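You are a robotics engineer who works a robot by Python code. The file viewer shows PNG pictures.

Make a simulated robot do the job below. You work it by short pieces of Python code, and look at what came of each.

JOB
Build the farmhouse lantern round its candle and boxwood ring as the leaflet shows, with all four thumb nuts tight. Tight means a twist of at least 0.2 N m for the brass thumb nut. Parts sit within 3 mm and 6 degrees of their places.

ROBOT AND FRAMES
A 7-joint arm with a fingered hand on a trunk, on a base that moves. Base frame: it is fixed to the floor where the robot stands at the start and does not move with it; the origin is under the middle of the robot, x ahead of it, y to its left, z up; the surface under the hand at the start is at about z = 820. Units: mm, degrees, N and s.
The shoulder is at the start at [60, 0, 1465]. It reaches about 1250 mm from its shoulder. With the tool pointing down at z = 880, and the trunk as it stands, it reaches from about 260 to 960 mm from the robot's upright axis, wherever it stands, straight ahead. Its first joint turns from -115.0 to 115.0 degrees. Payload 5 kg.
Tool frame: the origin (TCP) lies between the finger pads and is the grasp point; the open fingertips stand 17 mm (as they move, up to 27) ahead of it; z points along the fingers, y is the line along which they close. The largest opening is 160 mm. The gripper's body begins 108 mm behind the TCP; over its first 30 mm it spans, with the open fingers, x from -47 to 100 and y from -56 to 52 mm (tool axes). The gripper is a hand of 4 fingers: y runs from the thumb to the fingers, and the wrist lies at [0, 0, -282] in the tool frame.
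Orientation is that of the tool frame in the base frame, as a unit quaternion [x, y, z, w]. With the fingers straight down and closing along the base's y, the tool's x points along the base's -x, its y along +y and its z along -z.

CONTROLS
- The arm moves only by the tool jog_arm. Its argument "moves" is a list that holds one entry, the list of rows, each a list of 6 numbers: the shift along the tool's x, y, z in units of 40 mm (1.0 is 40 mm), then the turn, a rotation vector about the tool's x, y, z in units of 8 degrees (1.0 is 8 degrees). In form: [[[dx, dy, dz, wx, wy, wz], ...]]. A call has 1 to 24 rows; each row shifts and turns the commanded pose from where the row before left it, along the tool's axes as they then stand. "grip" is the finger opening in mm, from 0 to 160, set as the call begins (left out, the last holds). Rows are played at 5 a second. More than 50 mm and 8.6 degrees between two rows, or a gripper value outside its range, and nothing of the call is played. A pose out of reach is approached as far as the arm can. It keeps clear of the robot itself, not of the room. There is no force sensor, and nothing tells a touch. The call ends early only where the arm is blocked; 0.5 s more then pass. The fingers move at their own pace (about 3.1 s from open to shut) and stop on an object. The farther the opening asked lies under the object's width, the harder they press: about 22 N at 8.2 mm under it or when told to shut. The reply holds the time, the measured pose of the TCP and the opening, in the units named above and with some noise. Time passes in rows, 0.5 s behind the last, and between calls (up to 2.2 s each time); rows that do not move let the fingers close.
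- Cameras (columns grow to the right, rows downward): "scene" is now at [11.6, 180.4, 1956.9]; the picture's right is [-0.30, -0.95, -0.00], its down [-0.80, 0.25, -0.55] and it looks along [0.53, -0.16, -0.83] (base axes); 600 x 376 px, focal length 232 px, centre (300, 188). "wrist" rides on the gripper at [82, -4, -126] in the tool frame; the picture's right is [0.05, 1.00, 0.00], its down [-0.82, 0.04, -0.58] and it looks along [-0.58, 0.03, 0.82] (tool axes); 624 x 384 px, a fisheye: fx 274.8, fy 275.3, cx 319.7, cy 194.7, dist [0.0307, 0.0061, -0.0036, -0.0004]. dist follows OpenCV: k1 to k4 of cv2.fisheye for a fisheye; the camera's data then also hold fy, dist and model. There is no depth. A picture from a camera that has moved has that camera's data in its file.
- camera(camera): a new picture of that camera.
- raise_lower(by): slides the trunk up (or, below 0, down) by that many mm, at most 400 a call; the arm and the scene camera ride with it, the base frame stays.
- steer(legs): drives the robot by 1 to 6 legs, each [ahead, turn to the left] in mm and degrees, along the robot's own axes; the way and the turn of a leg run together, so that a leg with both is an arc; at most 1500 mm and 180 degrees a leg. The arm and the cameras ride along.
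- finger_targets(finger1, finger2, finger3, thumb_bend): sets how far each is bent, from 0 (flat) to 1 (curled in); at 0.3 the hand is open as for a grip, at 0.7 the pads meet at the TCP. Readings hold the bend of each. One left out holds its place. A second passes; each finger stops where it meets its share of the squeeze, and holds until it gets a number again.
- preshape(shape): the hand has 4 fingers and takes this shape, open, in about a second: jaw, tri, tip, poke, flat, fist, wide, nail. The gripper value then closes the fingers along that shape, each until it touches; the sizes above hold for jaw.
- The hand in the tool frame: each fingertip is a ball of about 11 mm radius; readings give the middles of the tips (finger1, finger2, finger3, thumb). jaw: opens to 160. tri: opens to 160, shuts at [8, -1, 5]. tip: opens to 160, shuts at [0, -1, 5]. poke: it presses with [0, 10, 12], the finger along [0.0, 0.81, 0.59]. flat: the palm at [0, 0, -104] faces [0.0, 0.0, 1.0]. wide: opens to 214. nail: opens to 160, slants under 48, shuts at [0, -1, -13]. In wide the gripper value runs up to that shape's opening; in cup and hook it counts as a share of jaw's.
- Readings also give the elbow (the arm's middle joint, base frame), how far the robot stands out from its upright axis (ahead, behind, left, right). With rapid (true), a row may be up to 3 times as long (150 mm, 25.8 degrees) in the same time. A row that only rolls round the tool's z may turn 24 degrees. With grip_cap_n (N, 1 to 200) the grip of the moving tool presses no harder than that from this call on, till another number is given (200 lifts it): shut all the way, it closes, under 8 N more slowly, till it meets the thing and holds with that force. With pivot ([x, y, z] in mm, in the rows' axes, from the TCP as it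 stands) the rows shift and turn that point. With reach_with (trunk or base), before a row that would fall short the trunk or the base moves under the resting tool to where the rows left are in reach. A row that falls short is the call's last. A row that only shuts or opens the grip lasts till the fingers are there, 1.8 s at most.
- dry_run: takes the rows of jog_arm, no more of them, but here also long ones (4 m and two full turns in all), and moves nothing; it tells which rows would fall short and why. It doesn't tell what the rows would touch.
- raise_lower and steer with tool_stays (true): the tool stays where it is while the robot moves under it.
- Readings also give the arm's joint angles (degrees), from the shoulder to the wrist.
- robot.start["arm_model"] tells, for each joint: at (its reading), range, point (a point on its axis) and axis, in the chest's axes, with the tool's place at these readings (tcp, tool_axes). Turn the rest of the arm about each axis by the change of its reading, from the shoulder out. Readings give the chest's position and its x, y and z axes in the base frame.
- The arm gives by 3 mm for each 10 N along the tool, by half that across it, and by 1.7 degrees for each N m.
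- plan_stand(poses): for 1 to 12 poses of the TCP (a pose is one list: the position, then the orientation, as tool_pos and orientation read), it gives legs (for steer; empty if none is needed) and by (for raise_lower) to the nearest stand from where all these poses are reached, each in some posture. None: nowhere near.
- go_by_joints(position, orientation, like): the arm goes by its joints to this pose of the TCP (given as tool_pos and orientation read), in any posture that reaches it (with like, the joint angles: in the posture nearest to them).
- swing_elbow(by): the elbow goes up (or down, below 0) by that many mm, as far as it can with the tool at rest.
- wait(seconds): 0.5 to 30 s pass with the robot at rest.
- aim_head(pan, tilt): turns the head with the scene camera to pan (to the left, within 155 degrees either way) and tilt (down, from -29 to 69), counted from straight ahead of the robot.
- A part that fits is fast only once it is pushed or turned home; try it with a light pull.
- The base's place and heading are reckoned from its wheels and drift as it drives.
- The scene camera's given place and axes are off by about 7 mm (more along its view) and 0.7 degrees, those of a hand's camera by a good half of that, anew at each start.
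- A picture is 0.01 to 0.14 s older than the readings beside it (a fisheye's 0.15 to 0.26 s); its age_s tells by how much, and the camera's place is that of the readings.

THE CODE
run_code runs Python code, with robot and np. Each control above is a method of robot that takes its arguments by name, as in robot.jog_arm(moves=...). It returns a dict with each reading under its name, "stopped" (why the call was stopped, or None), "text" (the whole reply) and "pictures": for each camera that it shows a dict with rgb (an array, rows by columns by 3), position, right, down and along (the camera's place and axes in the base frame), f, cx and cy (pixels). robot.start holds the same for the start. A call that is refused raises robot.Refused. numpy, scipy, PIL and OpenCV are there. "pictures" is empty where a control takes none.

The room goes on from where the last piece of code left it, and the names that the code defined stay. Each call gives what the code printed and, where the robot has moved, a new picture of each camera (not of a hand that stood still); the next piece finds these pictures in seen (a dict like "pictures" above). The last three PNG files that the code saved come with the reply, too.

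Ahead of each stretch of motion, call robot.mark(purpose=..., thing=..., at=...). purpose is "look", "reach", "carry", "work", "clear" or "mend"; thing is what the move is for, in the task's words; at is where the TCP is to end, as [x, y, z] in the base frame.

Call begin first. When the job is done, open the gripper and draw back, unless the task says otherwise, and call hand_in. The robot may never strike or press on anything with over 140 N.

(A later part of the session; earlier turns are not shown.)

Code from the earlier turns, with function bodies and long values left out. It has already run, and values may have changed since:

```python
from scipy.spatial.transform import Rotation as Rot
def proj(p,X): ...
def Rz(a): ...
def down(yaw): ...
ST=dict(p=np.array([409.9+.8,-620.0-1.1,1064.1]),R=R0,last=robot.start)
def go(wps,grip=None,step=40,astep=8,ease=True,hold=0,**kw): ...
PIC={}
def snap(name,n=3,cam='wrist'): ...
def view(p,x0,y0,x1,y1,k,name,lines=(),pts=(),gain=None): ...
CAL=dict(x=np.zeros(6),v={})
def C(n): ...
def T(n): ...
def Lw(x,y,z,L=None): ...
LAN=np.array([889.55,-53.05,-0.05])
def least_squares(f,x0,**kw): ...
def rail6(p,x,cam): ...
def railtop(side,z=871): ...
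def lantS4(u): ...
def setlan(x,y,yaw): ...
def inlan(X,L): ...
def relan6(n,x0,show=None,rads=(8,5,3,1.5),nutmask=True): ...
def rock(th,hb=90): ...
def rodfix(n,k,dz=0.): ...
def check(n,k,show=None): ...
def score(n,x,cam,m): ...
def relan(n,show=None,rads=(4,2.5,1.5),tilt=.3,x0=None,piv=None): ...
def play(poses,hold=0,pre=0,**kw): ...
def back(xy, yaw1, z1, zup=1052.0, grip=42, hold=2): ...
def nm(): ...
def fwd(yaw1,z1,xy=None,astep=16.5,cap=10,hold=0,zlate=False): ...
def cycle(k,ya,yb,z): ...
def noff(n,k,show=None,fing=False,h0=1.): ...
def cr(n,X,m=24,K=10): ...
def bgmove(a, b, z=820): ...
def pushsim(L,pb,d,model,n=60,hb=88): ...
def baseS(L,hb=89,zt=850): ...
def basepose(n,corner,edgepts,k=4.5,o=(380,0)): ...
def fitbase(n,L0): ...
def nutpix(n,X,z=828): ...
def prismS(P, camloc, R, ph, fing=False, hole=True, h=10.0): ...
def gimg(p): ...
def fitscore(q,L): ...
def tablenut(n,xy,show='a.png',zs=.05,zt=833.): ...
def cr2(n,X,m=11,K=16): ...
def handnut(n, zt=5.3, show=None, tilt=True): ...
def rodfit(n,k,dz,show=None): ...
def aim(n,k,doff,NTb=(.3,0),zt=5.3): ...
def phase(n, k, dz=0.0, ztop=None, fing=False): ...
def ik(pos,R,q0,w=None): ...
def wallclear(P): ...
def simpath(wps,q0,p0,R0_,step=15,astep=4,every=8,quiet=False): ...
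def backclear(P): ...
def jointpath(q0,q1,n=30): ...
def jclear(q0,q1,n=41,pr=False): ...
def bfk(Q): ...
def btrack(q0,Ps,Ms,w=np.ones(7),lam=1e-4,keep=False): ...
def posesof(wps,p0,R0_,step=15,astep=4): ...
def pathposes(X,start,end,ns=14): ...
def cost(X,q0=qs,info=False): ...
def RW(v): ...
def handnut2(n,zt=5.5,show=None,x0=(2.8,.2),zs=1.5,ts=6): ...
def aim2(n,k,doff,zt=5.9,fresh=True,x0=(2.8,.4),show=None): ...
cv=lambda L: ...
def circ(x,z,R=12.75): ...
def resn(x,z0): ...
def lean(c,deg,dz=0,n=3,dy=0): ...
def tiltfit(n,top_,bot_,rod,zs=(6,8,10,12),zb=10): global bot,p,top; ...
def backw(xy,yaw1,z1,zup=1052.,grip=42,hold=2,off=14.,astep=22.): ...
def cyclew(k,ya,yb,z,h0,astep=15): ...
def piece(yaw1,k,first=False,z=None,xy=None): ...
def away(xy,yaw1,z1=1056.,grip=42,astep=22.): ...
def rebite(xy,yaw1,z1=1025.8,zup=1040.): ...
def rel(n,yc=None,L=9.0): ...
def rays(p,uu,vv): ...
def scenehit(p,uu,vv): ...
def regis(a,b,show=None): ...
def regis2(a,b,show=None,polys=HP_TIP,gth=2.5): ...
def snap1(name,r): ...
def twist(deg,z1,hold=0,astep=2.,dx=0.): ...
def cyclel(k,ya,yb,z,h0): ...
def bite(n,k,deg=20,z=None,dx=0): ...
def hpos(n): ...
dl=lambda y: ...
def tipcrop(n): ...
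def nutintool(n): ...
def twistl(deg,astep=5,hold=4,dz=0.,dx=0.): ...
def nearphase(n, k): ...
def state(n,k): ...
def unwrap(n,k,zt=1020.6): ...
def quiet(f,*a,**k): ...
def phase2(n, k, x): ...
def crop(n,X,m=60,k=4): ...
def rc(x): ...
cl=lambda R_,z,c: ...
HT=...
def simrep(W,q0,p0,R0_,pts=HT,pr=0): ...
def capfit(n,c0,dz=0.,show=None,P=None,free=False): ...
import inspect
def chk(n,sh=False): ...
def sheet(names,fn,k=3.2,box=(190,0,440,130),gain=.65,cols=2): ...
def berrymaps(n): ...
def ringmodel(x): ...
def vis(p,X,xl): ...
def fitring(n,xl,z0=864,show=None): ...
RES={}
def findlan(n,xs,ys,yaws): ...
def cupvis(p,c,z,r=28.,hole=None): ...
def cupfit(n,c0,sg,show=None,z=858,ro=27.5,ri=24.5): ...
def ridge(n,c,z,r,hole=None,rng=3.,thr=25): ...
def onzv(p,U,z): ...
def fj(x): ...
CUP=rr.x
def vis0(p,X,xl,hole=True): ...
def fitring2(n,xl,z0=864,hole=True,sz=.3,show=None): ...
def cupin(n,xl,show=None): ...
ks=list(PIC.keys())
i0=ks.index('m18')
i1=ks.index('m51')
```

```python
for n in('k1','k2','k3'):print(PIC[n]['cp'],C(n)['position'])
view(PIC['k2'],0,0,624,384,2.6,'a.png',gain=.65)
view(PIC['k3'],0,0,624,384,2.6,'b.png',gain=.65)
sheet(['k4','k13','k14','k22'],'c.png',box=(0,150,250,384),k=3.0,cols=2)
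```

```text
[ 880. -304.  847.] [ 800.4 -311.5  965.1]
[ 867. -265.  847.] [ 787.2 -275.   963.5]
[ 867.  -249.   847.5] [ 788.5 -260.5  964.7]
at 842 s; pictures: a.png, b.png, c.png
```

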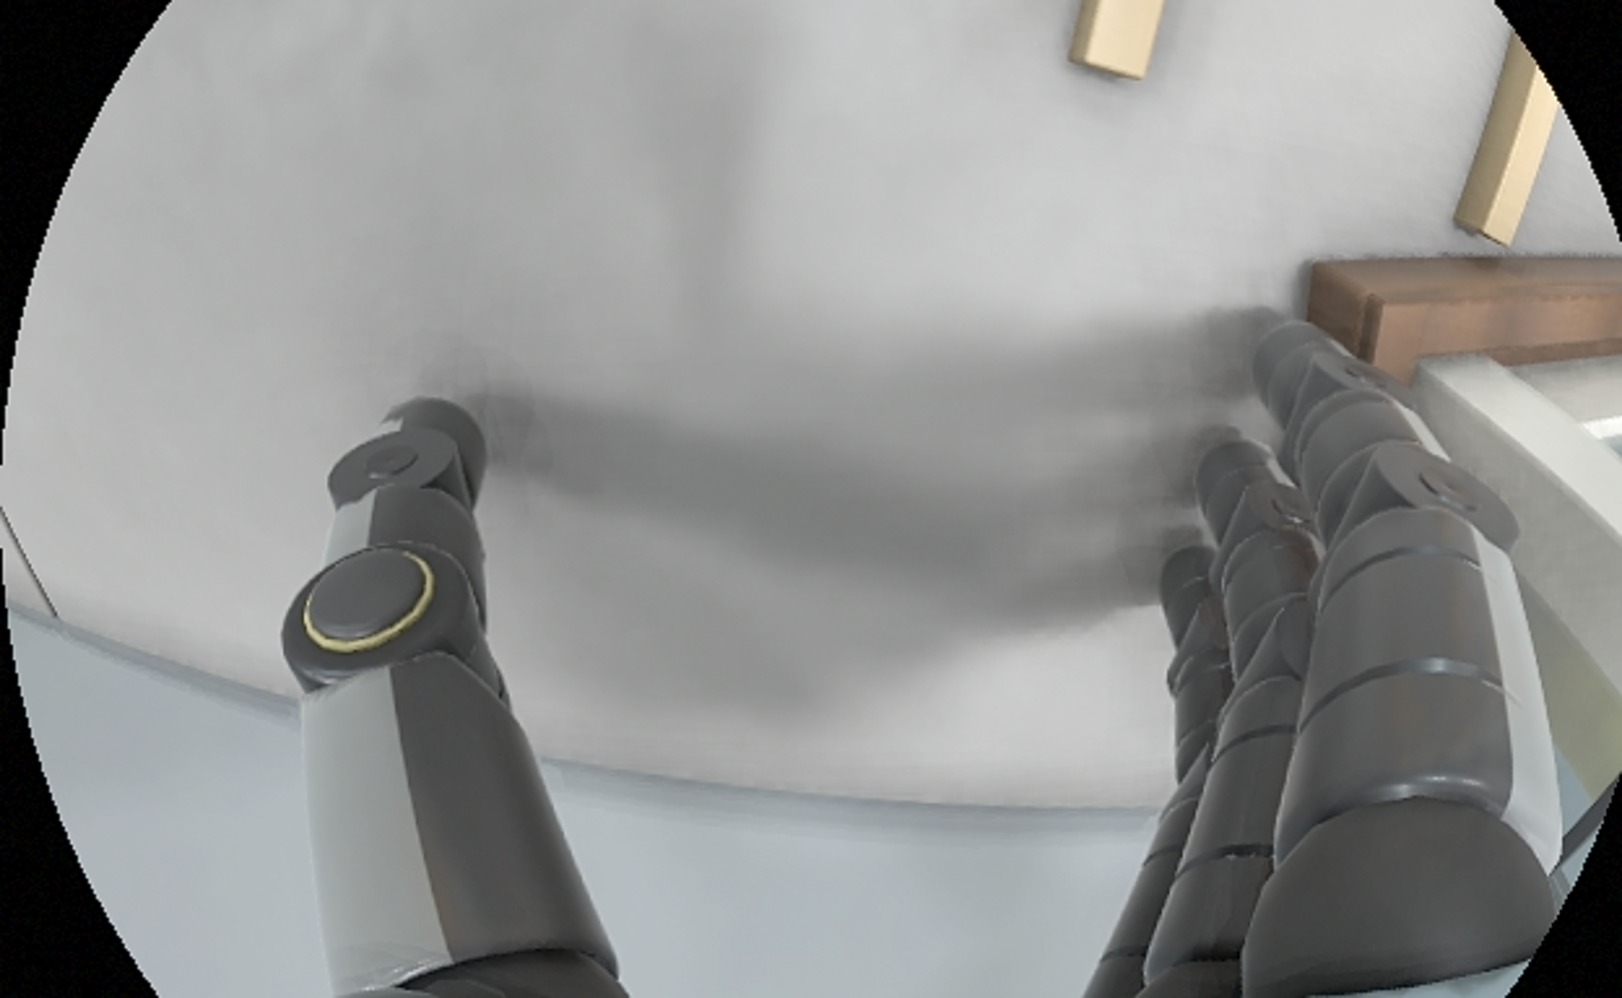

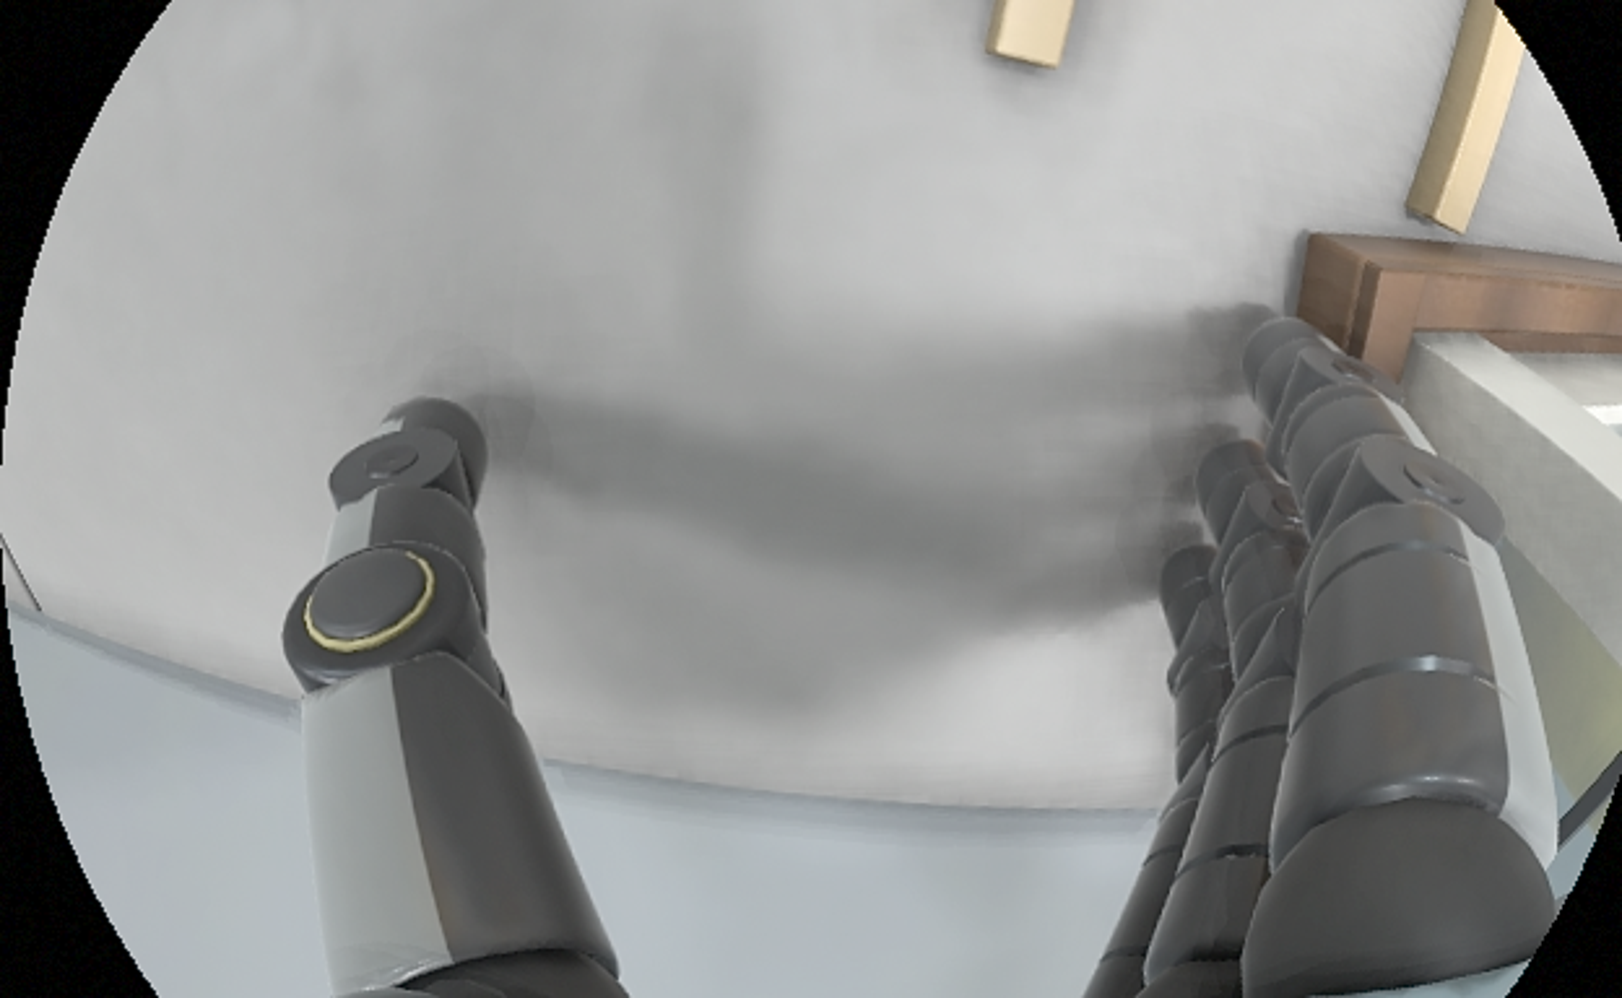

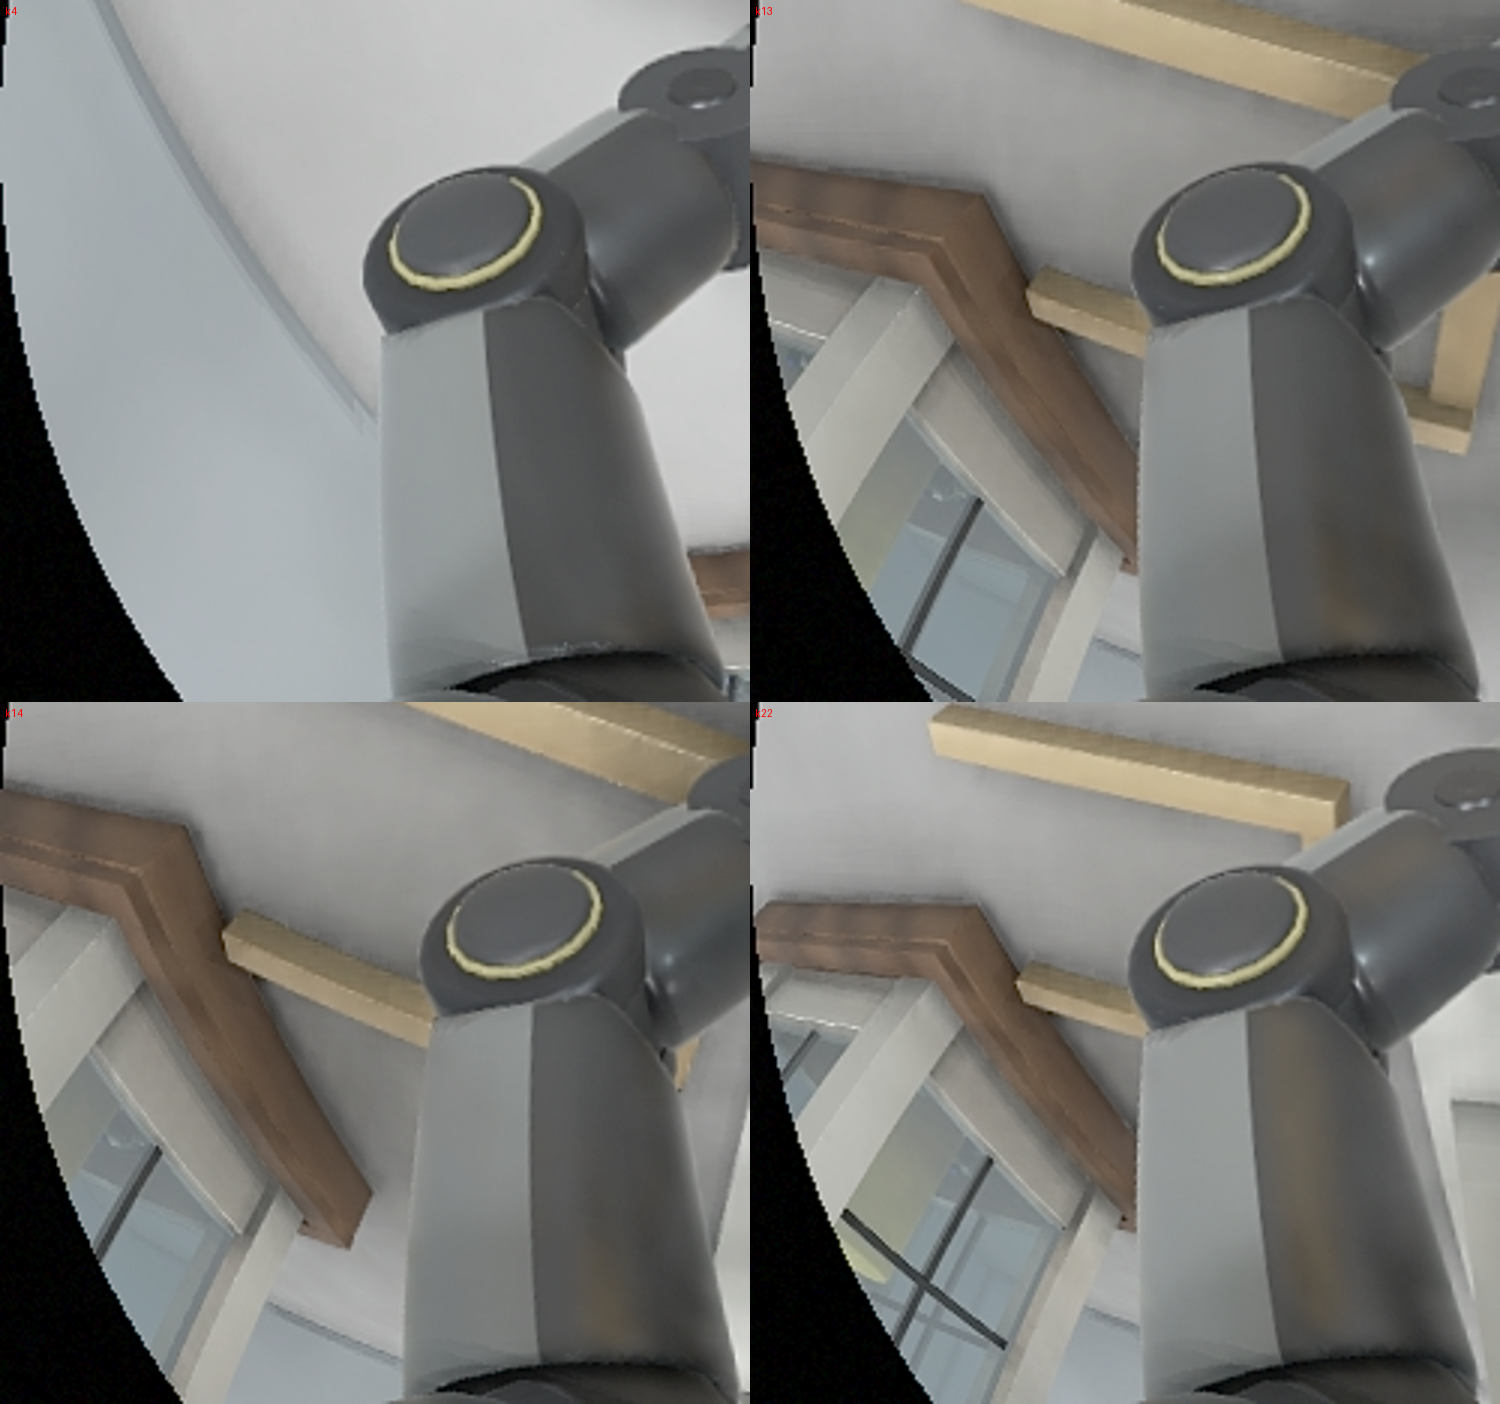

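```python
setlan(880.5,-50.0,8.6);print(LAN)
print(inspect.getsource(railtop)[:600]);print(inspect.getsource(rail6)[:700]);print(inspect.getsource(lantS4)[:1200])
print(HT)
RP=Rz(LAN[2])*Rot.from_rotvec([-9,0,0],degrees=True)*down(-90)
f3=np.array([-30,41,6.])
def tcp_for(lx,ly,z):return Lw(lx,ly,z)-RP.apply(f3)
pC=tcp_for(0,99,838);print(pC,inlan(pC,LAN))
pL=tcp_for(5,122,950);pA=tcp_for(0,110,838)
W=[(np.r_[Lw(-30,110,1120)],RP),(Lw(-36,152,1060),RP),(pL,RP)]
q0=np.array(ST['last']['joint angles'])
q1=simrep(W,q0,ST['p'],ST['R']);q2=simrep([(pA,RP),(tcp_for(0,60,838),RP)],q1,pL,RP)
body=np.array([[-47,y,z] for y in(-56,52) for z in(-108,-138,-167,-250)]+[[100,0,-126]],float)
for nm_,p_ in(('contact',pC),('look',pL)):
    Q=p_+RP.apply(body);print(nm_,[(round(inlan(q,LAN)[1]),round(q[2])) for q in Q],wallclear(Q[-1]))
print('tips z',(pC+RP.apply([[30,41,6],[0,41,6],[-30,41,6],[0,-43,4]]))[:,2]-11)
print('holder gap',-inlan(np.array([798.,-116]),LAN)[0]-89)
```

```text
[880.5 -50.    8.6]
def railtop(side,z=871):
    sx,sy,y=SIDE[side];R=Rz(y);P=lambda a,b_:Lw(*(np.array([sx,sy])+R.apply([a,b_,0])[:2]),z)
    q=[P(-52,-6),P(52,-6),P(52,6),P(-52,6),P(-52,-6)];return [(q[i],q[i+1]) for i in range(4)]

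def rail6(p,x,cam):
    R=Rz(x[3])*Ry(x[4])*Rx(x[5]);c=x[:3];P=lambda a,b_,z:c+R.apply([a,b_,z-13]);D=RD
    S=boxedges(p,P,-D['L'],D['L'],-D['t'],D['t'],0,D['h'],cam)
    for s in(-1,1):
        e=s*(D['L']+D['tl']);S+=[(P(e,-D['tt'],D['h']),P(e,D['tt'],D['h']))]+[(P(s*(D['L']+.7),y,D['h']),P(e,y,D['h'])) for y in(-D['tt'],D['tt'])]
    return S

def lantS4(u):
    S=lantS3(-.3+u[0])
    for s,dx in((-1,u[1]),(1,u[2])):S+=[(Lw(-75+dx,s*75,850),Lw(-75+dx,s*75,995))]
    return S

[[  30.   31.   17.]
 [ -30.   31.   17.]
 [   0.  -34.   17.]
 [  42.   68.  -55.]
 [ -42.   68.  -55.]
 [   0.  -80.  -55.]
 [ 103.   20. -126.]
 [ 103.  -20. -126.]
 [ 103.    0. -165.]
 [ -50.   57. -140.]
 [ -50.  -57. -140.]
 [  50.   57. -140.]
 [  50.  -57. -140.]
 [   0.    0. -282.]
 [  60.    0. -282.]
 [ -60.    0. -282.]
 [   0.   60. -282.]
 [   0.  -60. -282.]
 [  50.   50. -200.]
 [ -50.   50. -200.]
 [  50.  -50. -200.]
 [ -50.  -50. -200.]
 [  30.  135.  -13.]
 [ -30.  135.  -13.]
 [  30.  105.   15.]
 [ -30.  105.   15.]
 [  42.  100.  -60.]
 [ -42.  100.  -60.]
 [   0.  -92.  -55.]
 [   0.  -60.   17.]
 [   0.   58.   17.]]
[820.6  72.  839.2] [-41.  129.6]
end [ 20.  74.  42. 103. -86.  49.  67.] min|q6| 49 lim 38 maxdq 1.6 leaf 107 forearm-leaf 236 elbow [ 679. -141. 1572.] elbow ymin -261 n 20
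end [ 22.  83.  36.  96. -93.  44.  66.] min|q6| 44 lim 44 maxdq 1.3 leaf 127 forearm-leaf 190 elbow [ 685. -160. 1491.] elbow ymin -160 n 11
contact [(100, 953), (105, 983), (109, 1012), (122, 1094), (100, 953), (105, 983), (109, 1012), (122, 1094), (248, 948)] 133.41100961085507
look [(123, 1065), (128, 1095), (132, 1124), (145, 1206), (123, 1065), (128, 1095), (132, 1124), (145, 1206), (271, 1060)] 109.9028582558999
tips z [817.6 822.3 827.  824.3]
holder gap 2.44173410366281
at 842 s; pictures: none, as the robot has not moved
```

```python
RP=Rz(LAN[2])*Rot.from_rotvec([-7,0,0],degrees=True)*down(-90)
pC=tcp_for(0,99,845);pL=tcp_for(8,120,945)
print('tips z',(pC+RP.apply([[30,41,6],[0,41,6],[-30,41,6],[0,-43,4]]))[:,2]-11)
robot.mark(purpose='mend',thing='boxwood ring',at=[float(v) for v in pC])
r=robot.preshape(shape='jaw')
r=go([(Lw(-28,105,1122),RP),(Lw(-34,150,1060),RP),(pL,RP)],grip=64,step=36,hold=3);ST['yaw']=LAN[2]-90
snap('g1',24);print(r['fingertips'])
view(PIC['g1'],0,0,624,384,2.6,'a.png',gain=.8)
```

```text
tips z [826.7 830.3 834.  832.3]
t 846.3 pos [824.4, 95.2, 946.5] err [-1.   1.3 -0.8] rot err [-0.2  0.1 -0.2] w 63.0 q [21.0, 74.8, 42.7, 102.7, -85.8, 47.9, 65.9] stop None
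[[30.3, 41.7, 5.7], [-0.1, 42.5, 5.9], [-30.6, 41.9, 6.2], [-0.4, -44.3, 3.5]]
at 846 s; pictures: scene, wrist, a.png
```

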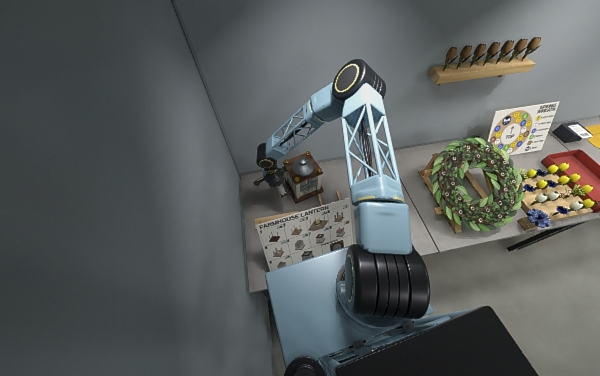

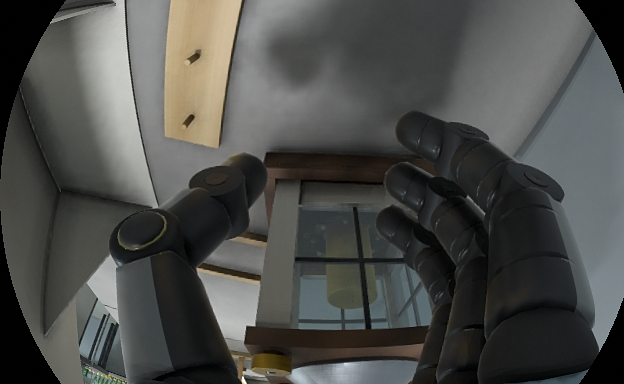

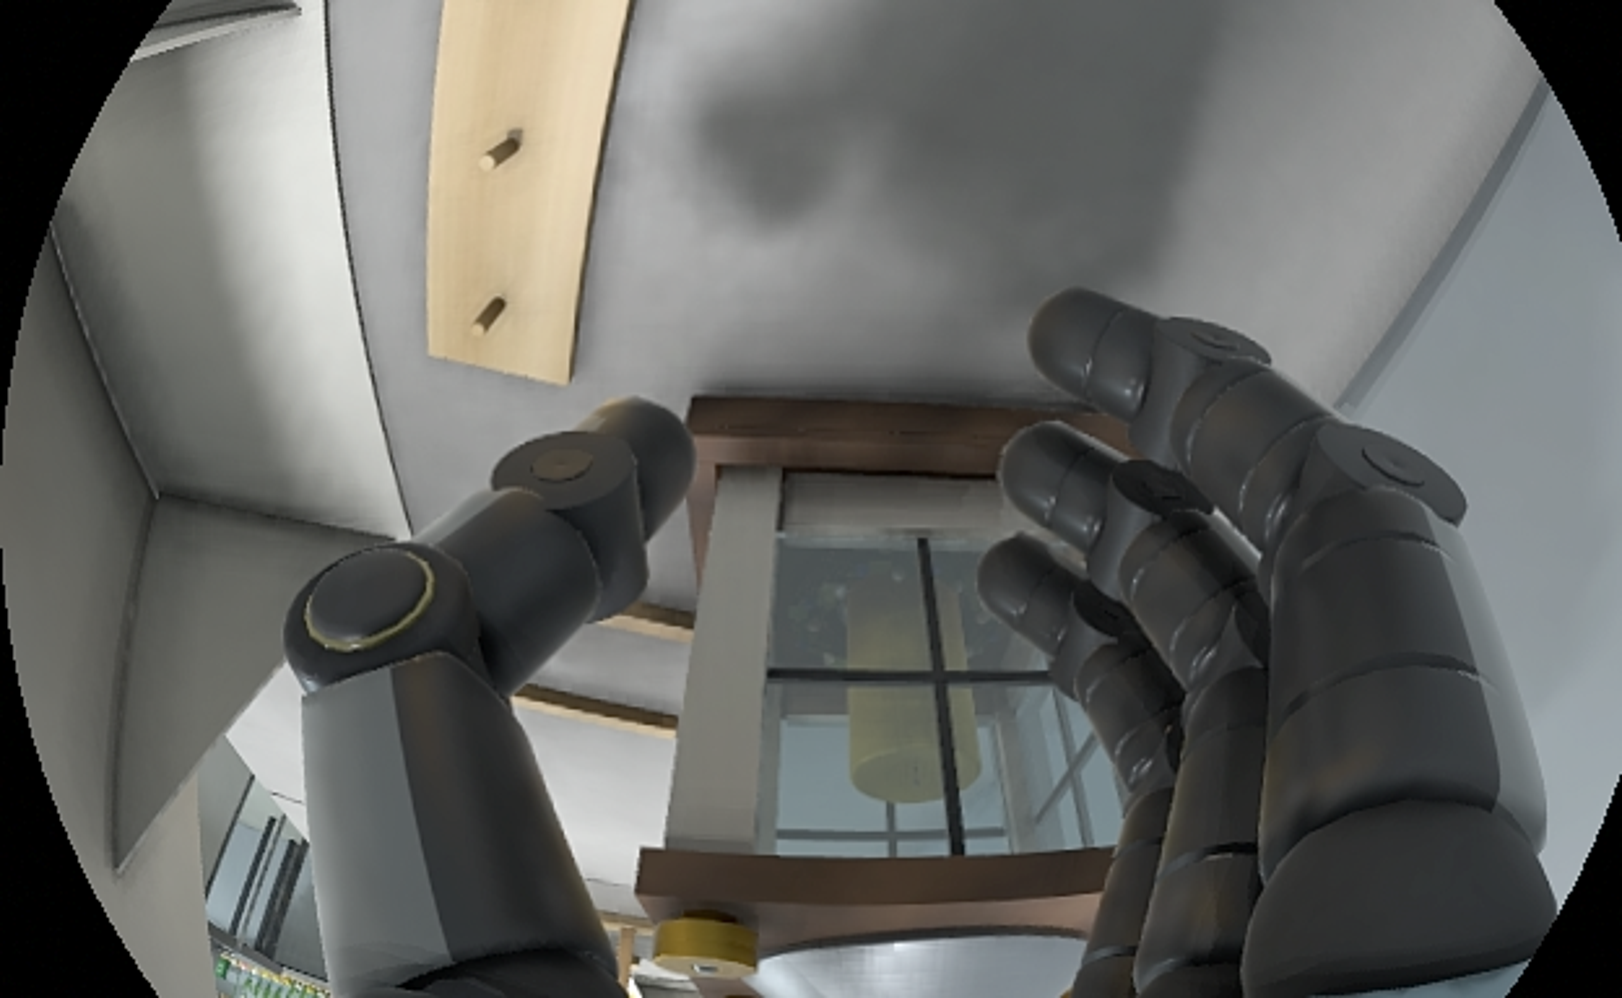

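```python
def snapf(name,n=60):
    rs=[robot.camera(camera='wrist') for i in range(n)]
    ps=[r['pictures']['wrist'] for r in rs];p=dict(ps[-1])
    p['fl']=np.mean([x['rgb'].astype(float) for x in ps],0);p['rgb']=np.clip(p['fl']+.5,0,255).astype(np.uint8)
    for k in('position','right','down','along'):p[k]=np.mean([x[k] for x in ps],0)
    p['cp']=ST['p'].copy();p['cR']=ST['R'];PIC[name]=p;CAL['v'].pop(name,None);return p
def enh(n,box,fn,k=12,pts=(),lines=(),lo=None,hi=None):
    p=dict(C(n));a=PIC[n]['fl'];c=a[box[1]:box[3],box[0]:box[2]]
    mid=c[c.shape[0]//4:-c.shape[0]//4,c.shape[1]//4:-c.shape[1]//4]
    m=np.median(mid.reshape(-1,3),0)
    p['rgb']=np.clip(110+(a-m)*5,0,255).astype(np.uint8);view(p,*box,k,fn,pts=pts,lines=lines)
import time;t0=time.time();snapf('g1',60);print(time.time()-t0)
ringL=np.array([-2.1,-2.8]);X=ringmodel([*Lw(*ringL,0)[:2],864,36.4+LAN[2]])
enh('g1',(285,190,405,275),'a.png',k=13);enh('g1',(285,190,405,275),'b.png',k=13,pts=list(X))
```

```text
34.69999694824219
at 846 s; pictures: a.png, b.png
```

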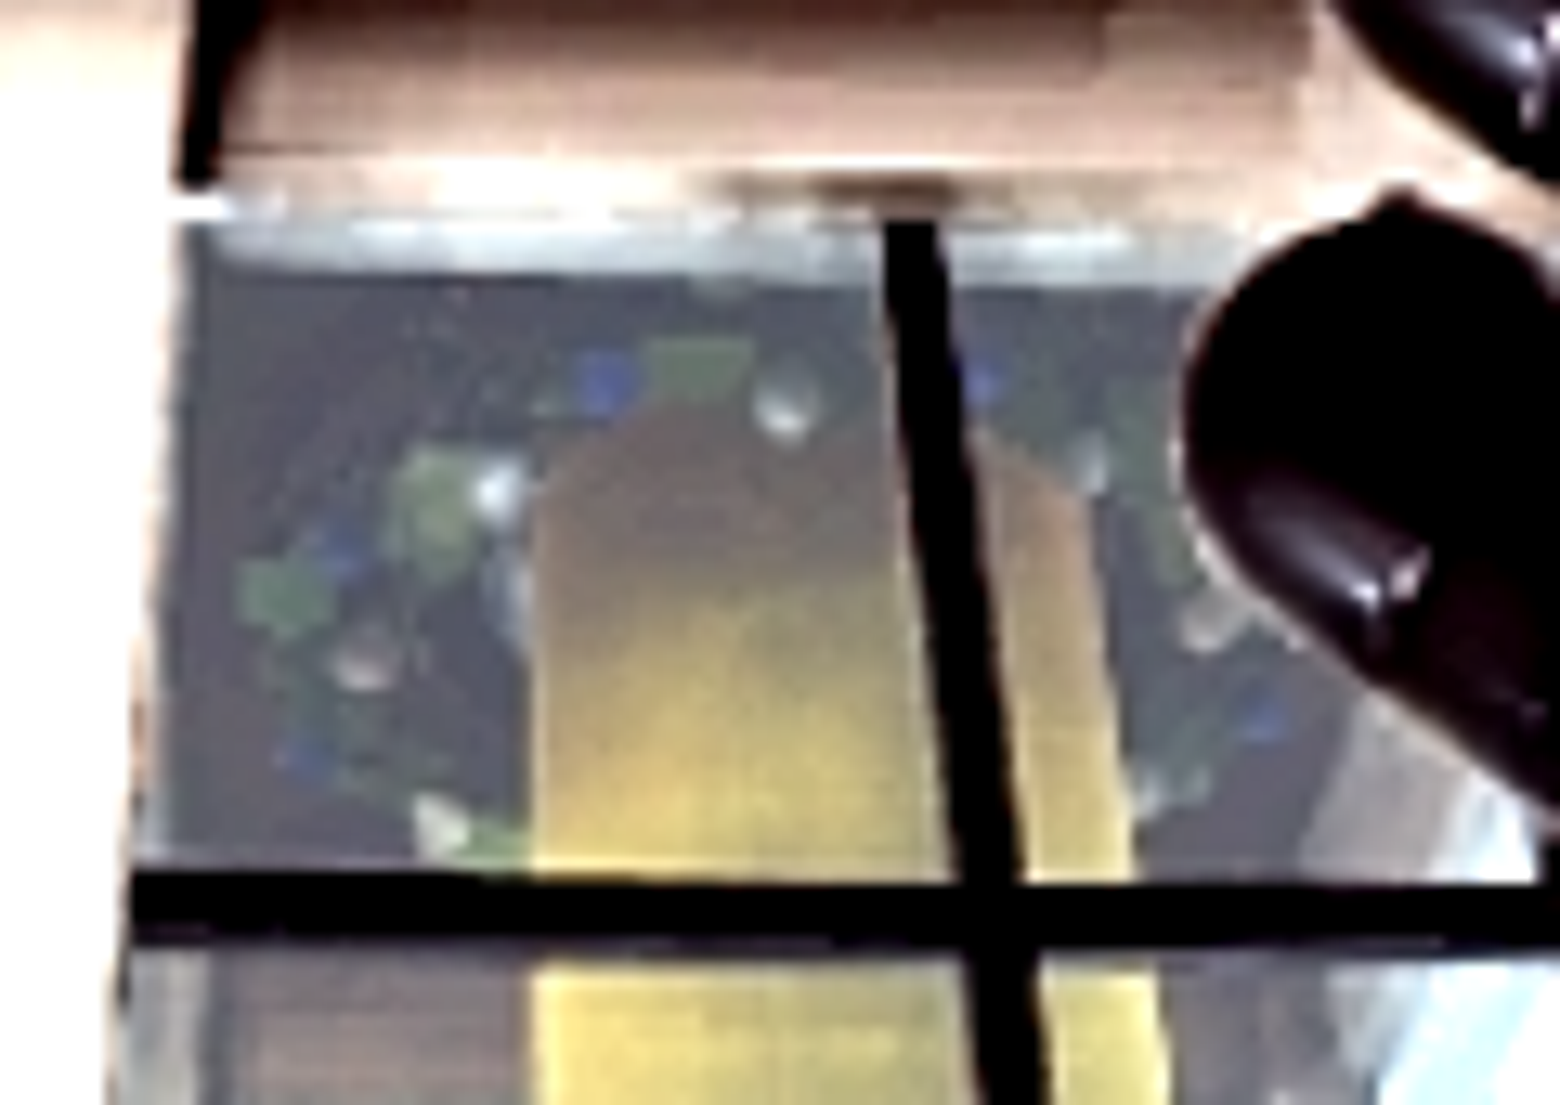

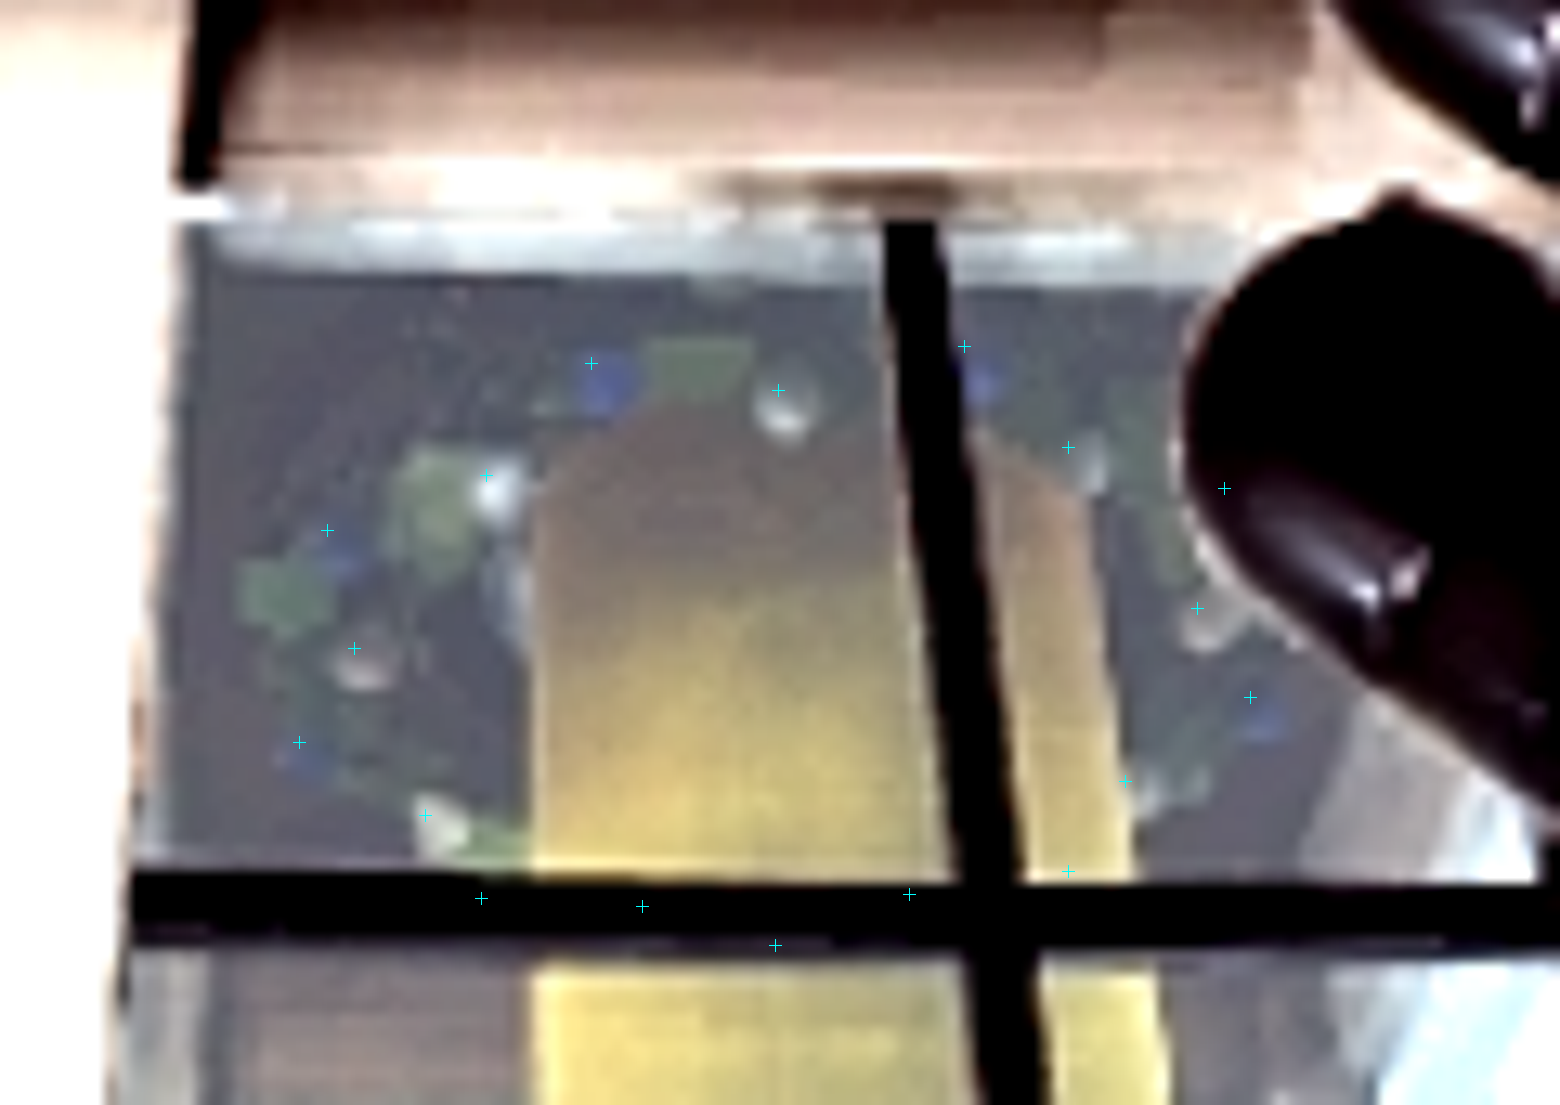

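```python
f3=np.array([-30.6,42,6.2])
r=go([(tcp_for(2,112,880),RP),(tcp_for(0,101,846),RP)],step=24,hold=3)
snapf('g2',40);print(r['fingertips'])
view(PIC['g2'],0,0,624,384,2.6,'a.png',gain=.7)
X=ringmodel([*Lw(*ringL,0)[:2],864,36.4+LAN[2]]);uv=proj(C('g2'),X);c=uv.mean(0).astype(int);print(c)
enh('g2',(c[0]-70,c[1]-40,c[0]+70,c[1]+40),'b.png',k=12,pts=list(X))
```

```text
t 848.2 pos [818.8, 74.9, 847.9] err [-0.4  0.5 -0.5] rot err [-0.2  0.1 -0.3] w 63.0 q [19.8, 82.9, 37.5, 97.2, -92.2, 43.7, 67.9] stop None
[[30.3, 41.7, 5.7], [-0.1, 42.5, 5.9], [-30.6, 41.9, 6.2], [0.0, -44.5, 3.6]]
[362 314]
at 848 s; pictures: scene, wrist, a.png, b.png
```

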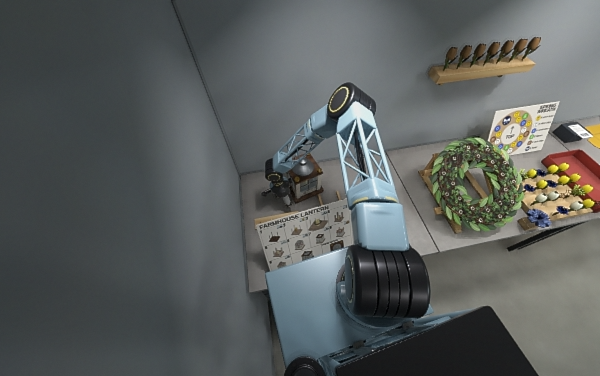

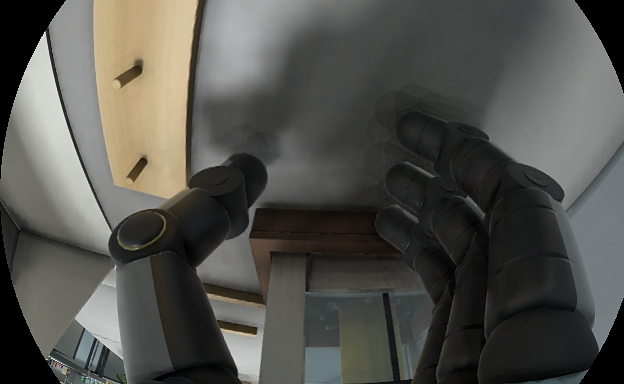

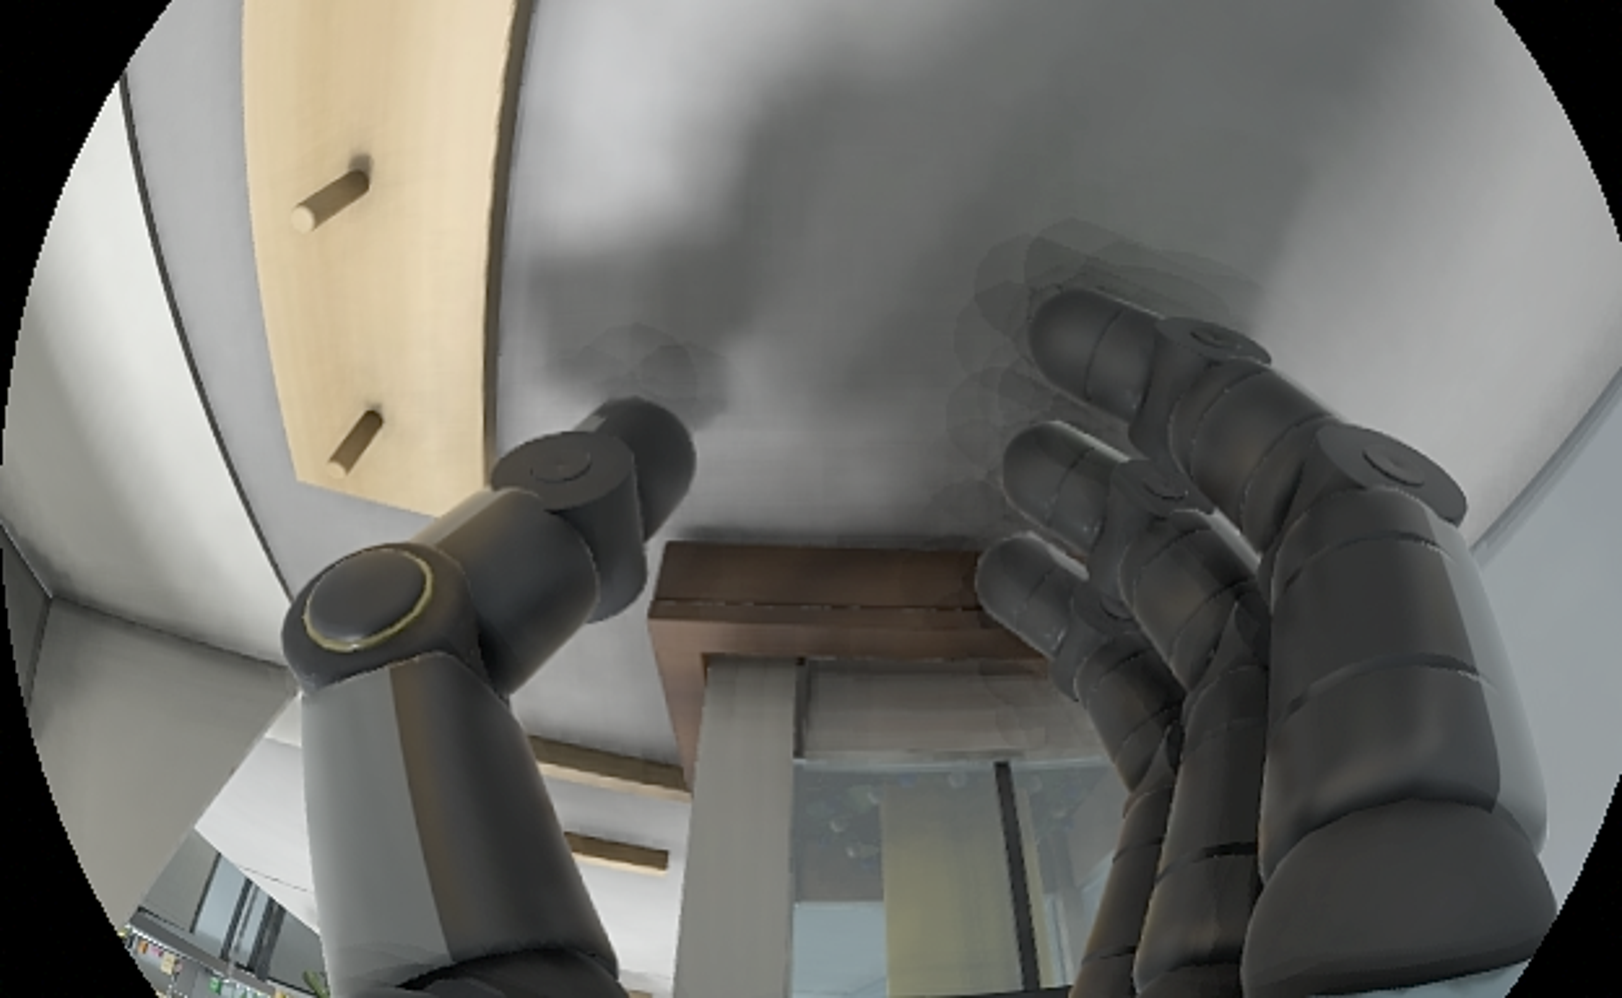

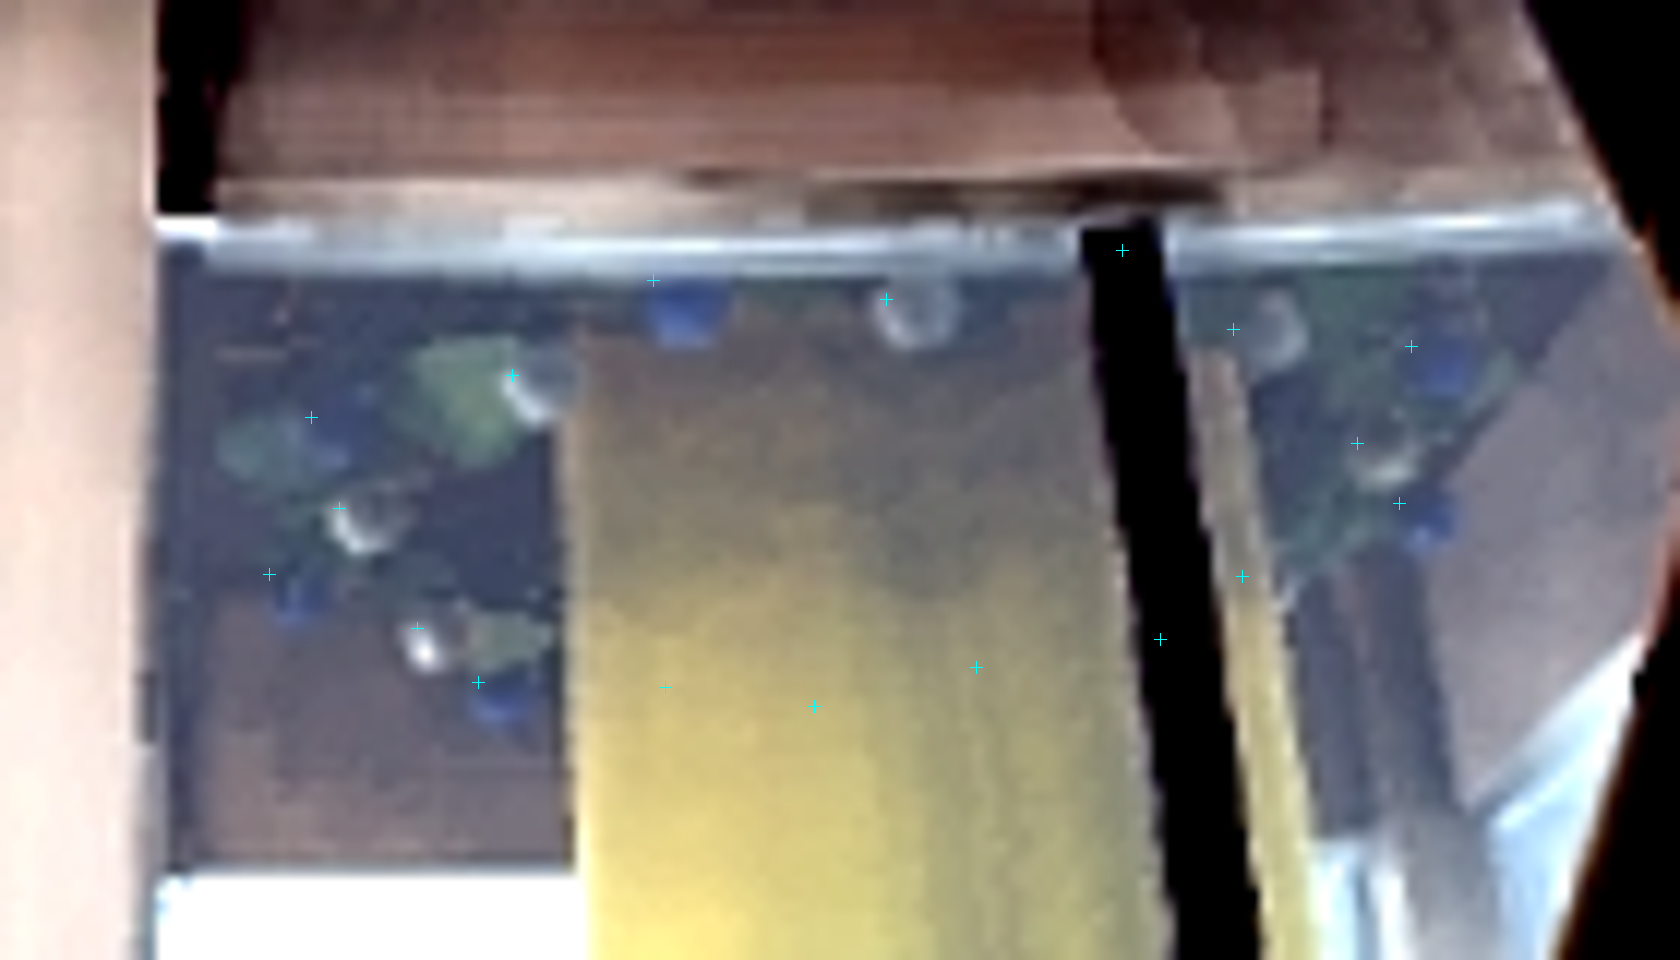

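```python
tg=tcp_for(1.5,81,846)
robot.mark(purpose='mend',thing='boxwood ring',at=[float(v) for v in tg])
r=go([(tg,RP)],step=5,ease=False,hold=3)
snapf('g3',40);print(r['fingertips'])
view(PIC['g3'],0,0,624,384,2.6,'a.png',gain=.7)
enh('g3',(c[0]-70,c[1]-40,c[0]+70,c[1]+40),'b.png',k=12)
```

```text
t 850.0 pos [822.4, 61.5, 847.8] err [-1.3  6.7 -0.6] rot err [0.3 0.1 0.6] w 63.9 q [21.2, 82.7, 37.4, 97.3, -92.3, 43.2, 65.6] stop None
[[30.3, 41.7, 5.7], [-0.1, 42.5, 5.9], [-30.5, 43.2, 6.2], [0.0, -44.5, 3.6]]
at 850 s; pictures: scene, wrist, a.png, b.png
```

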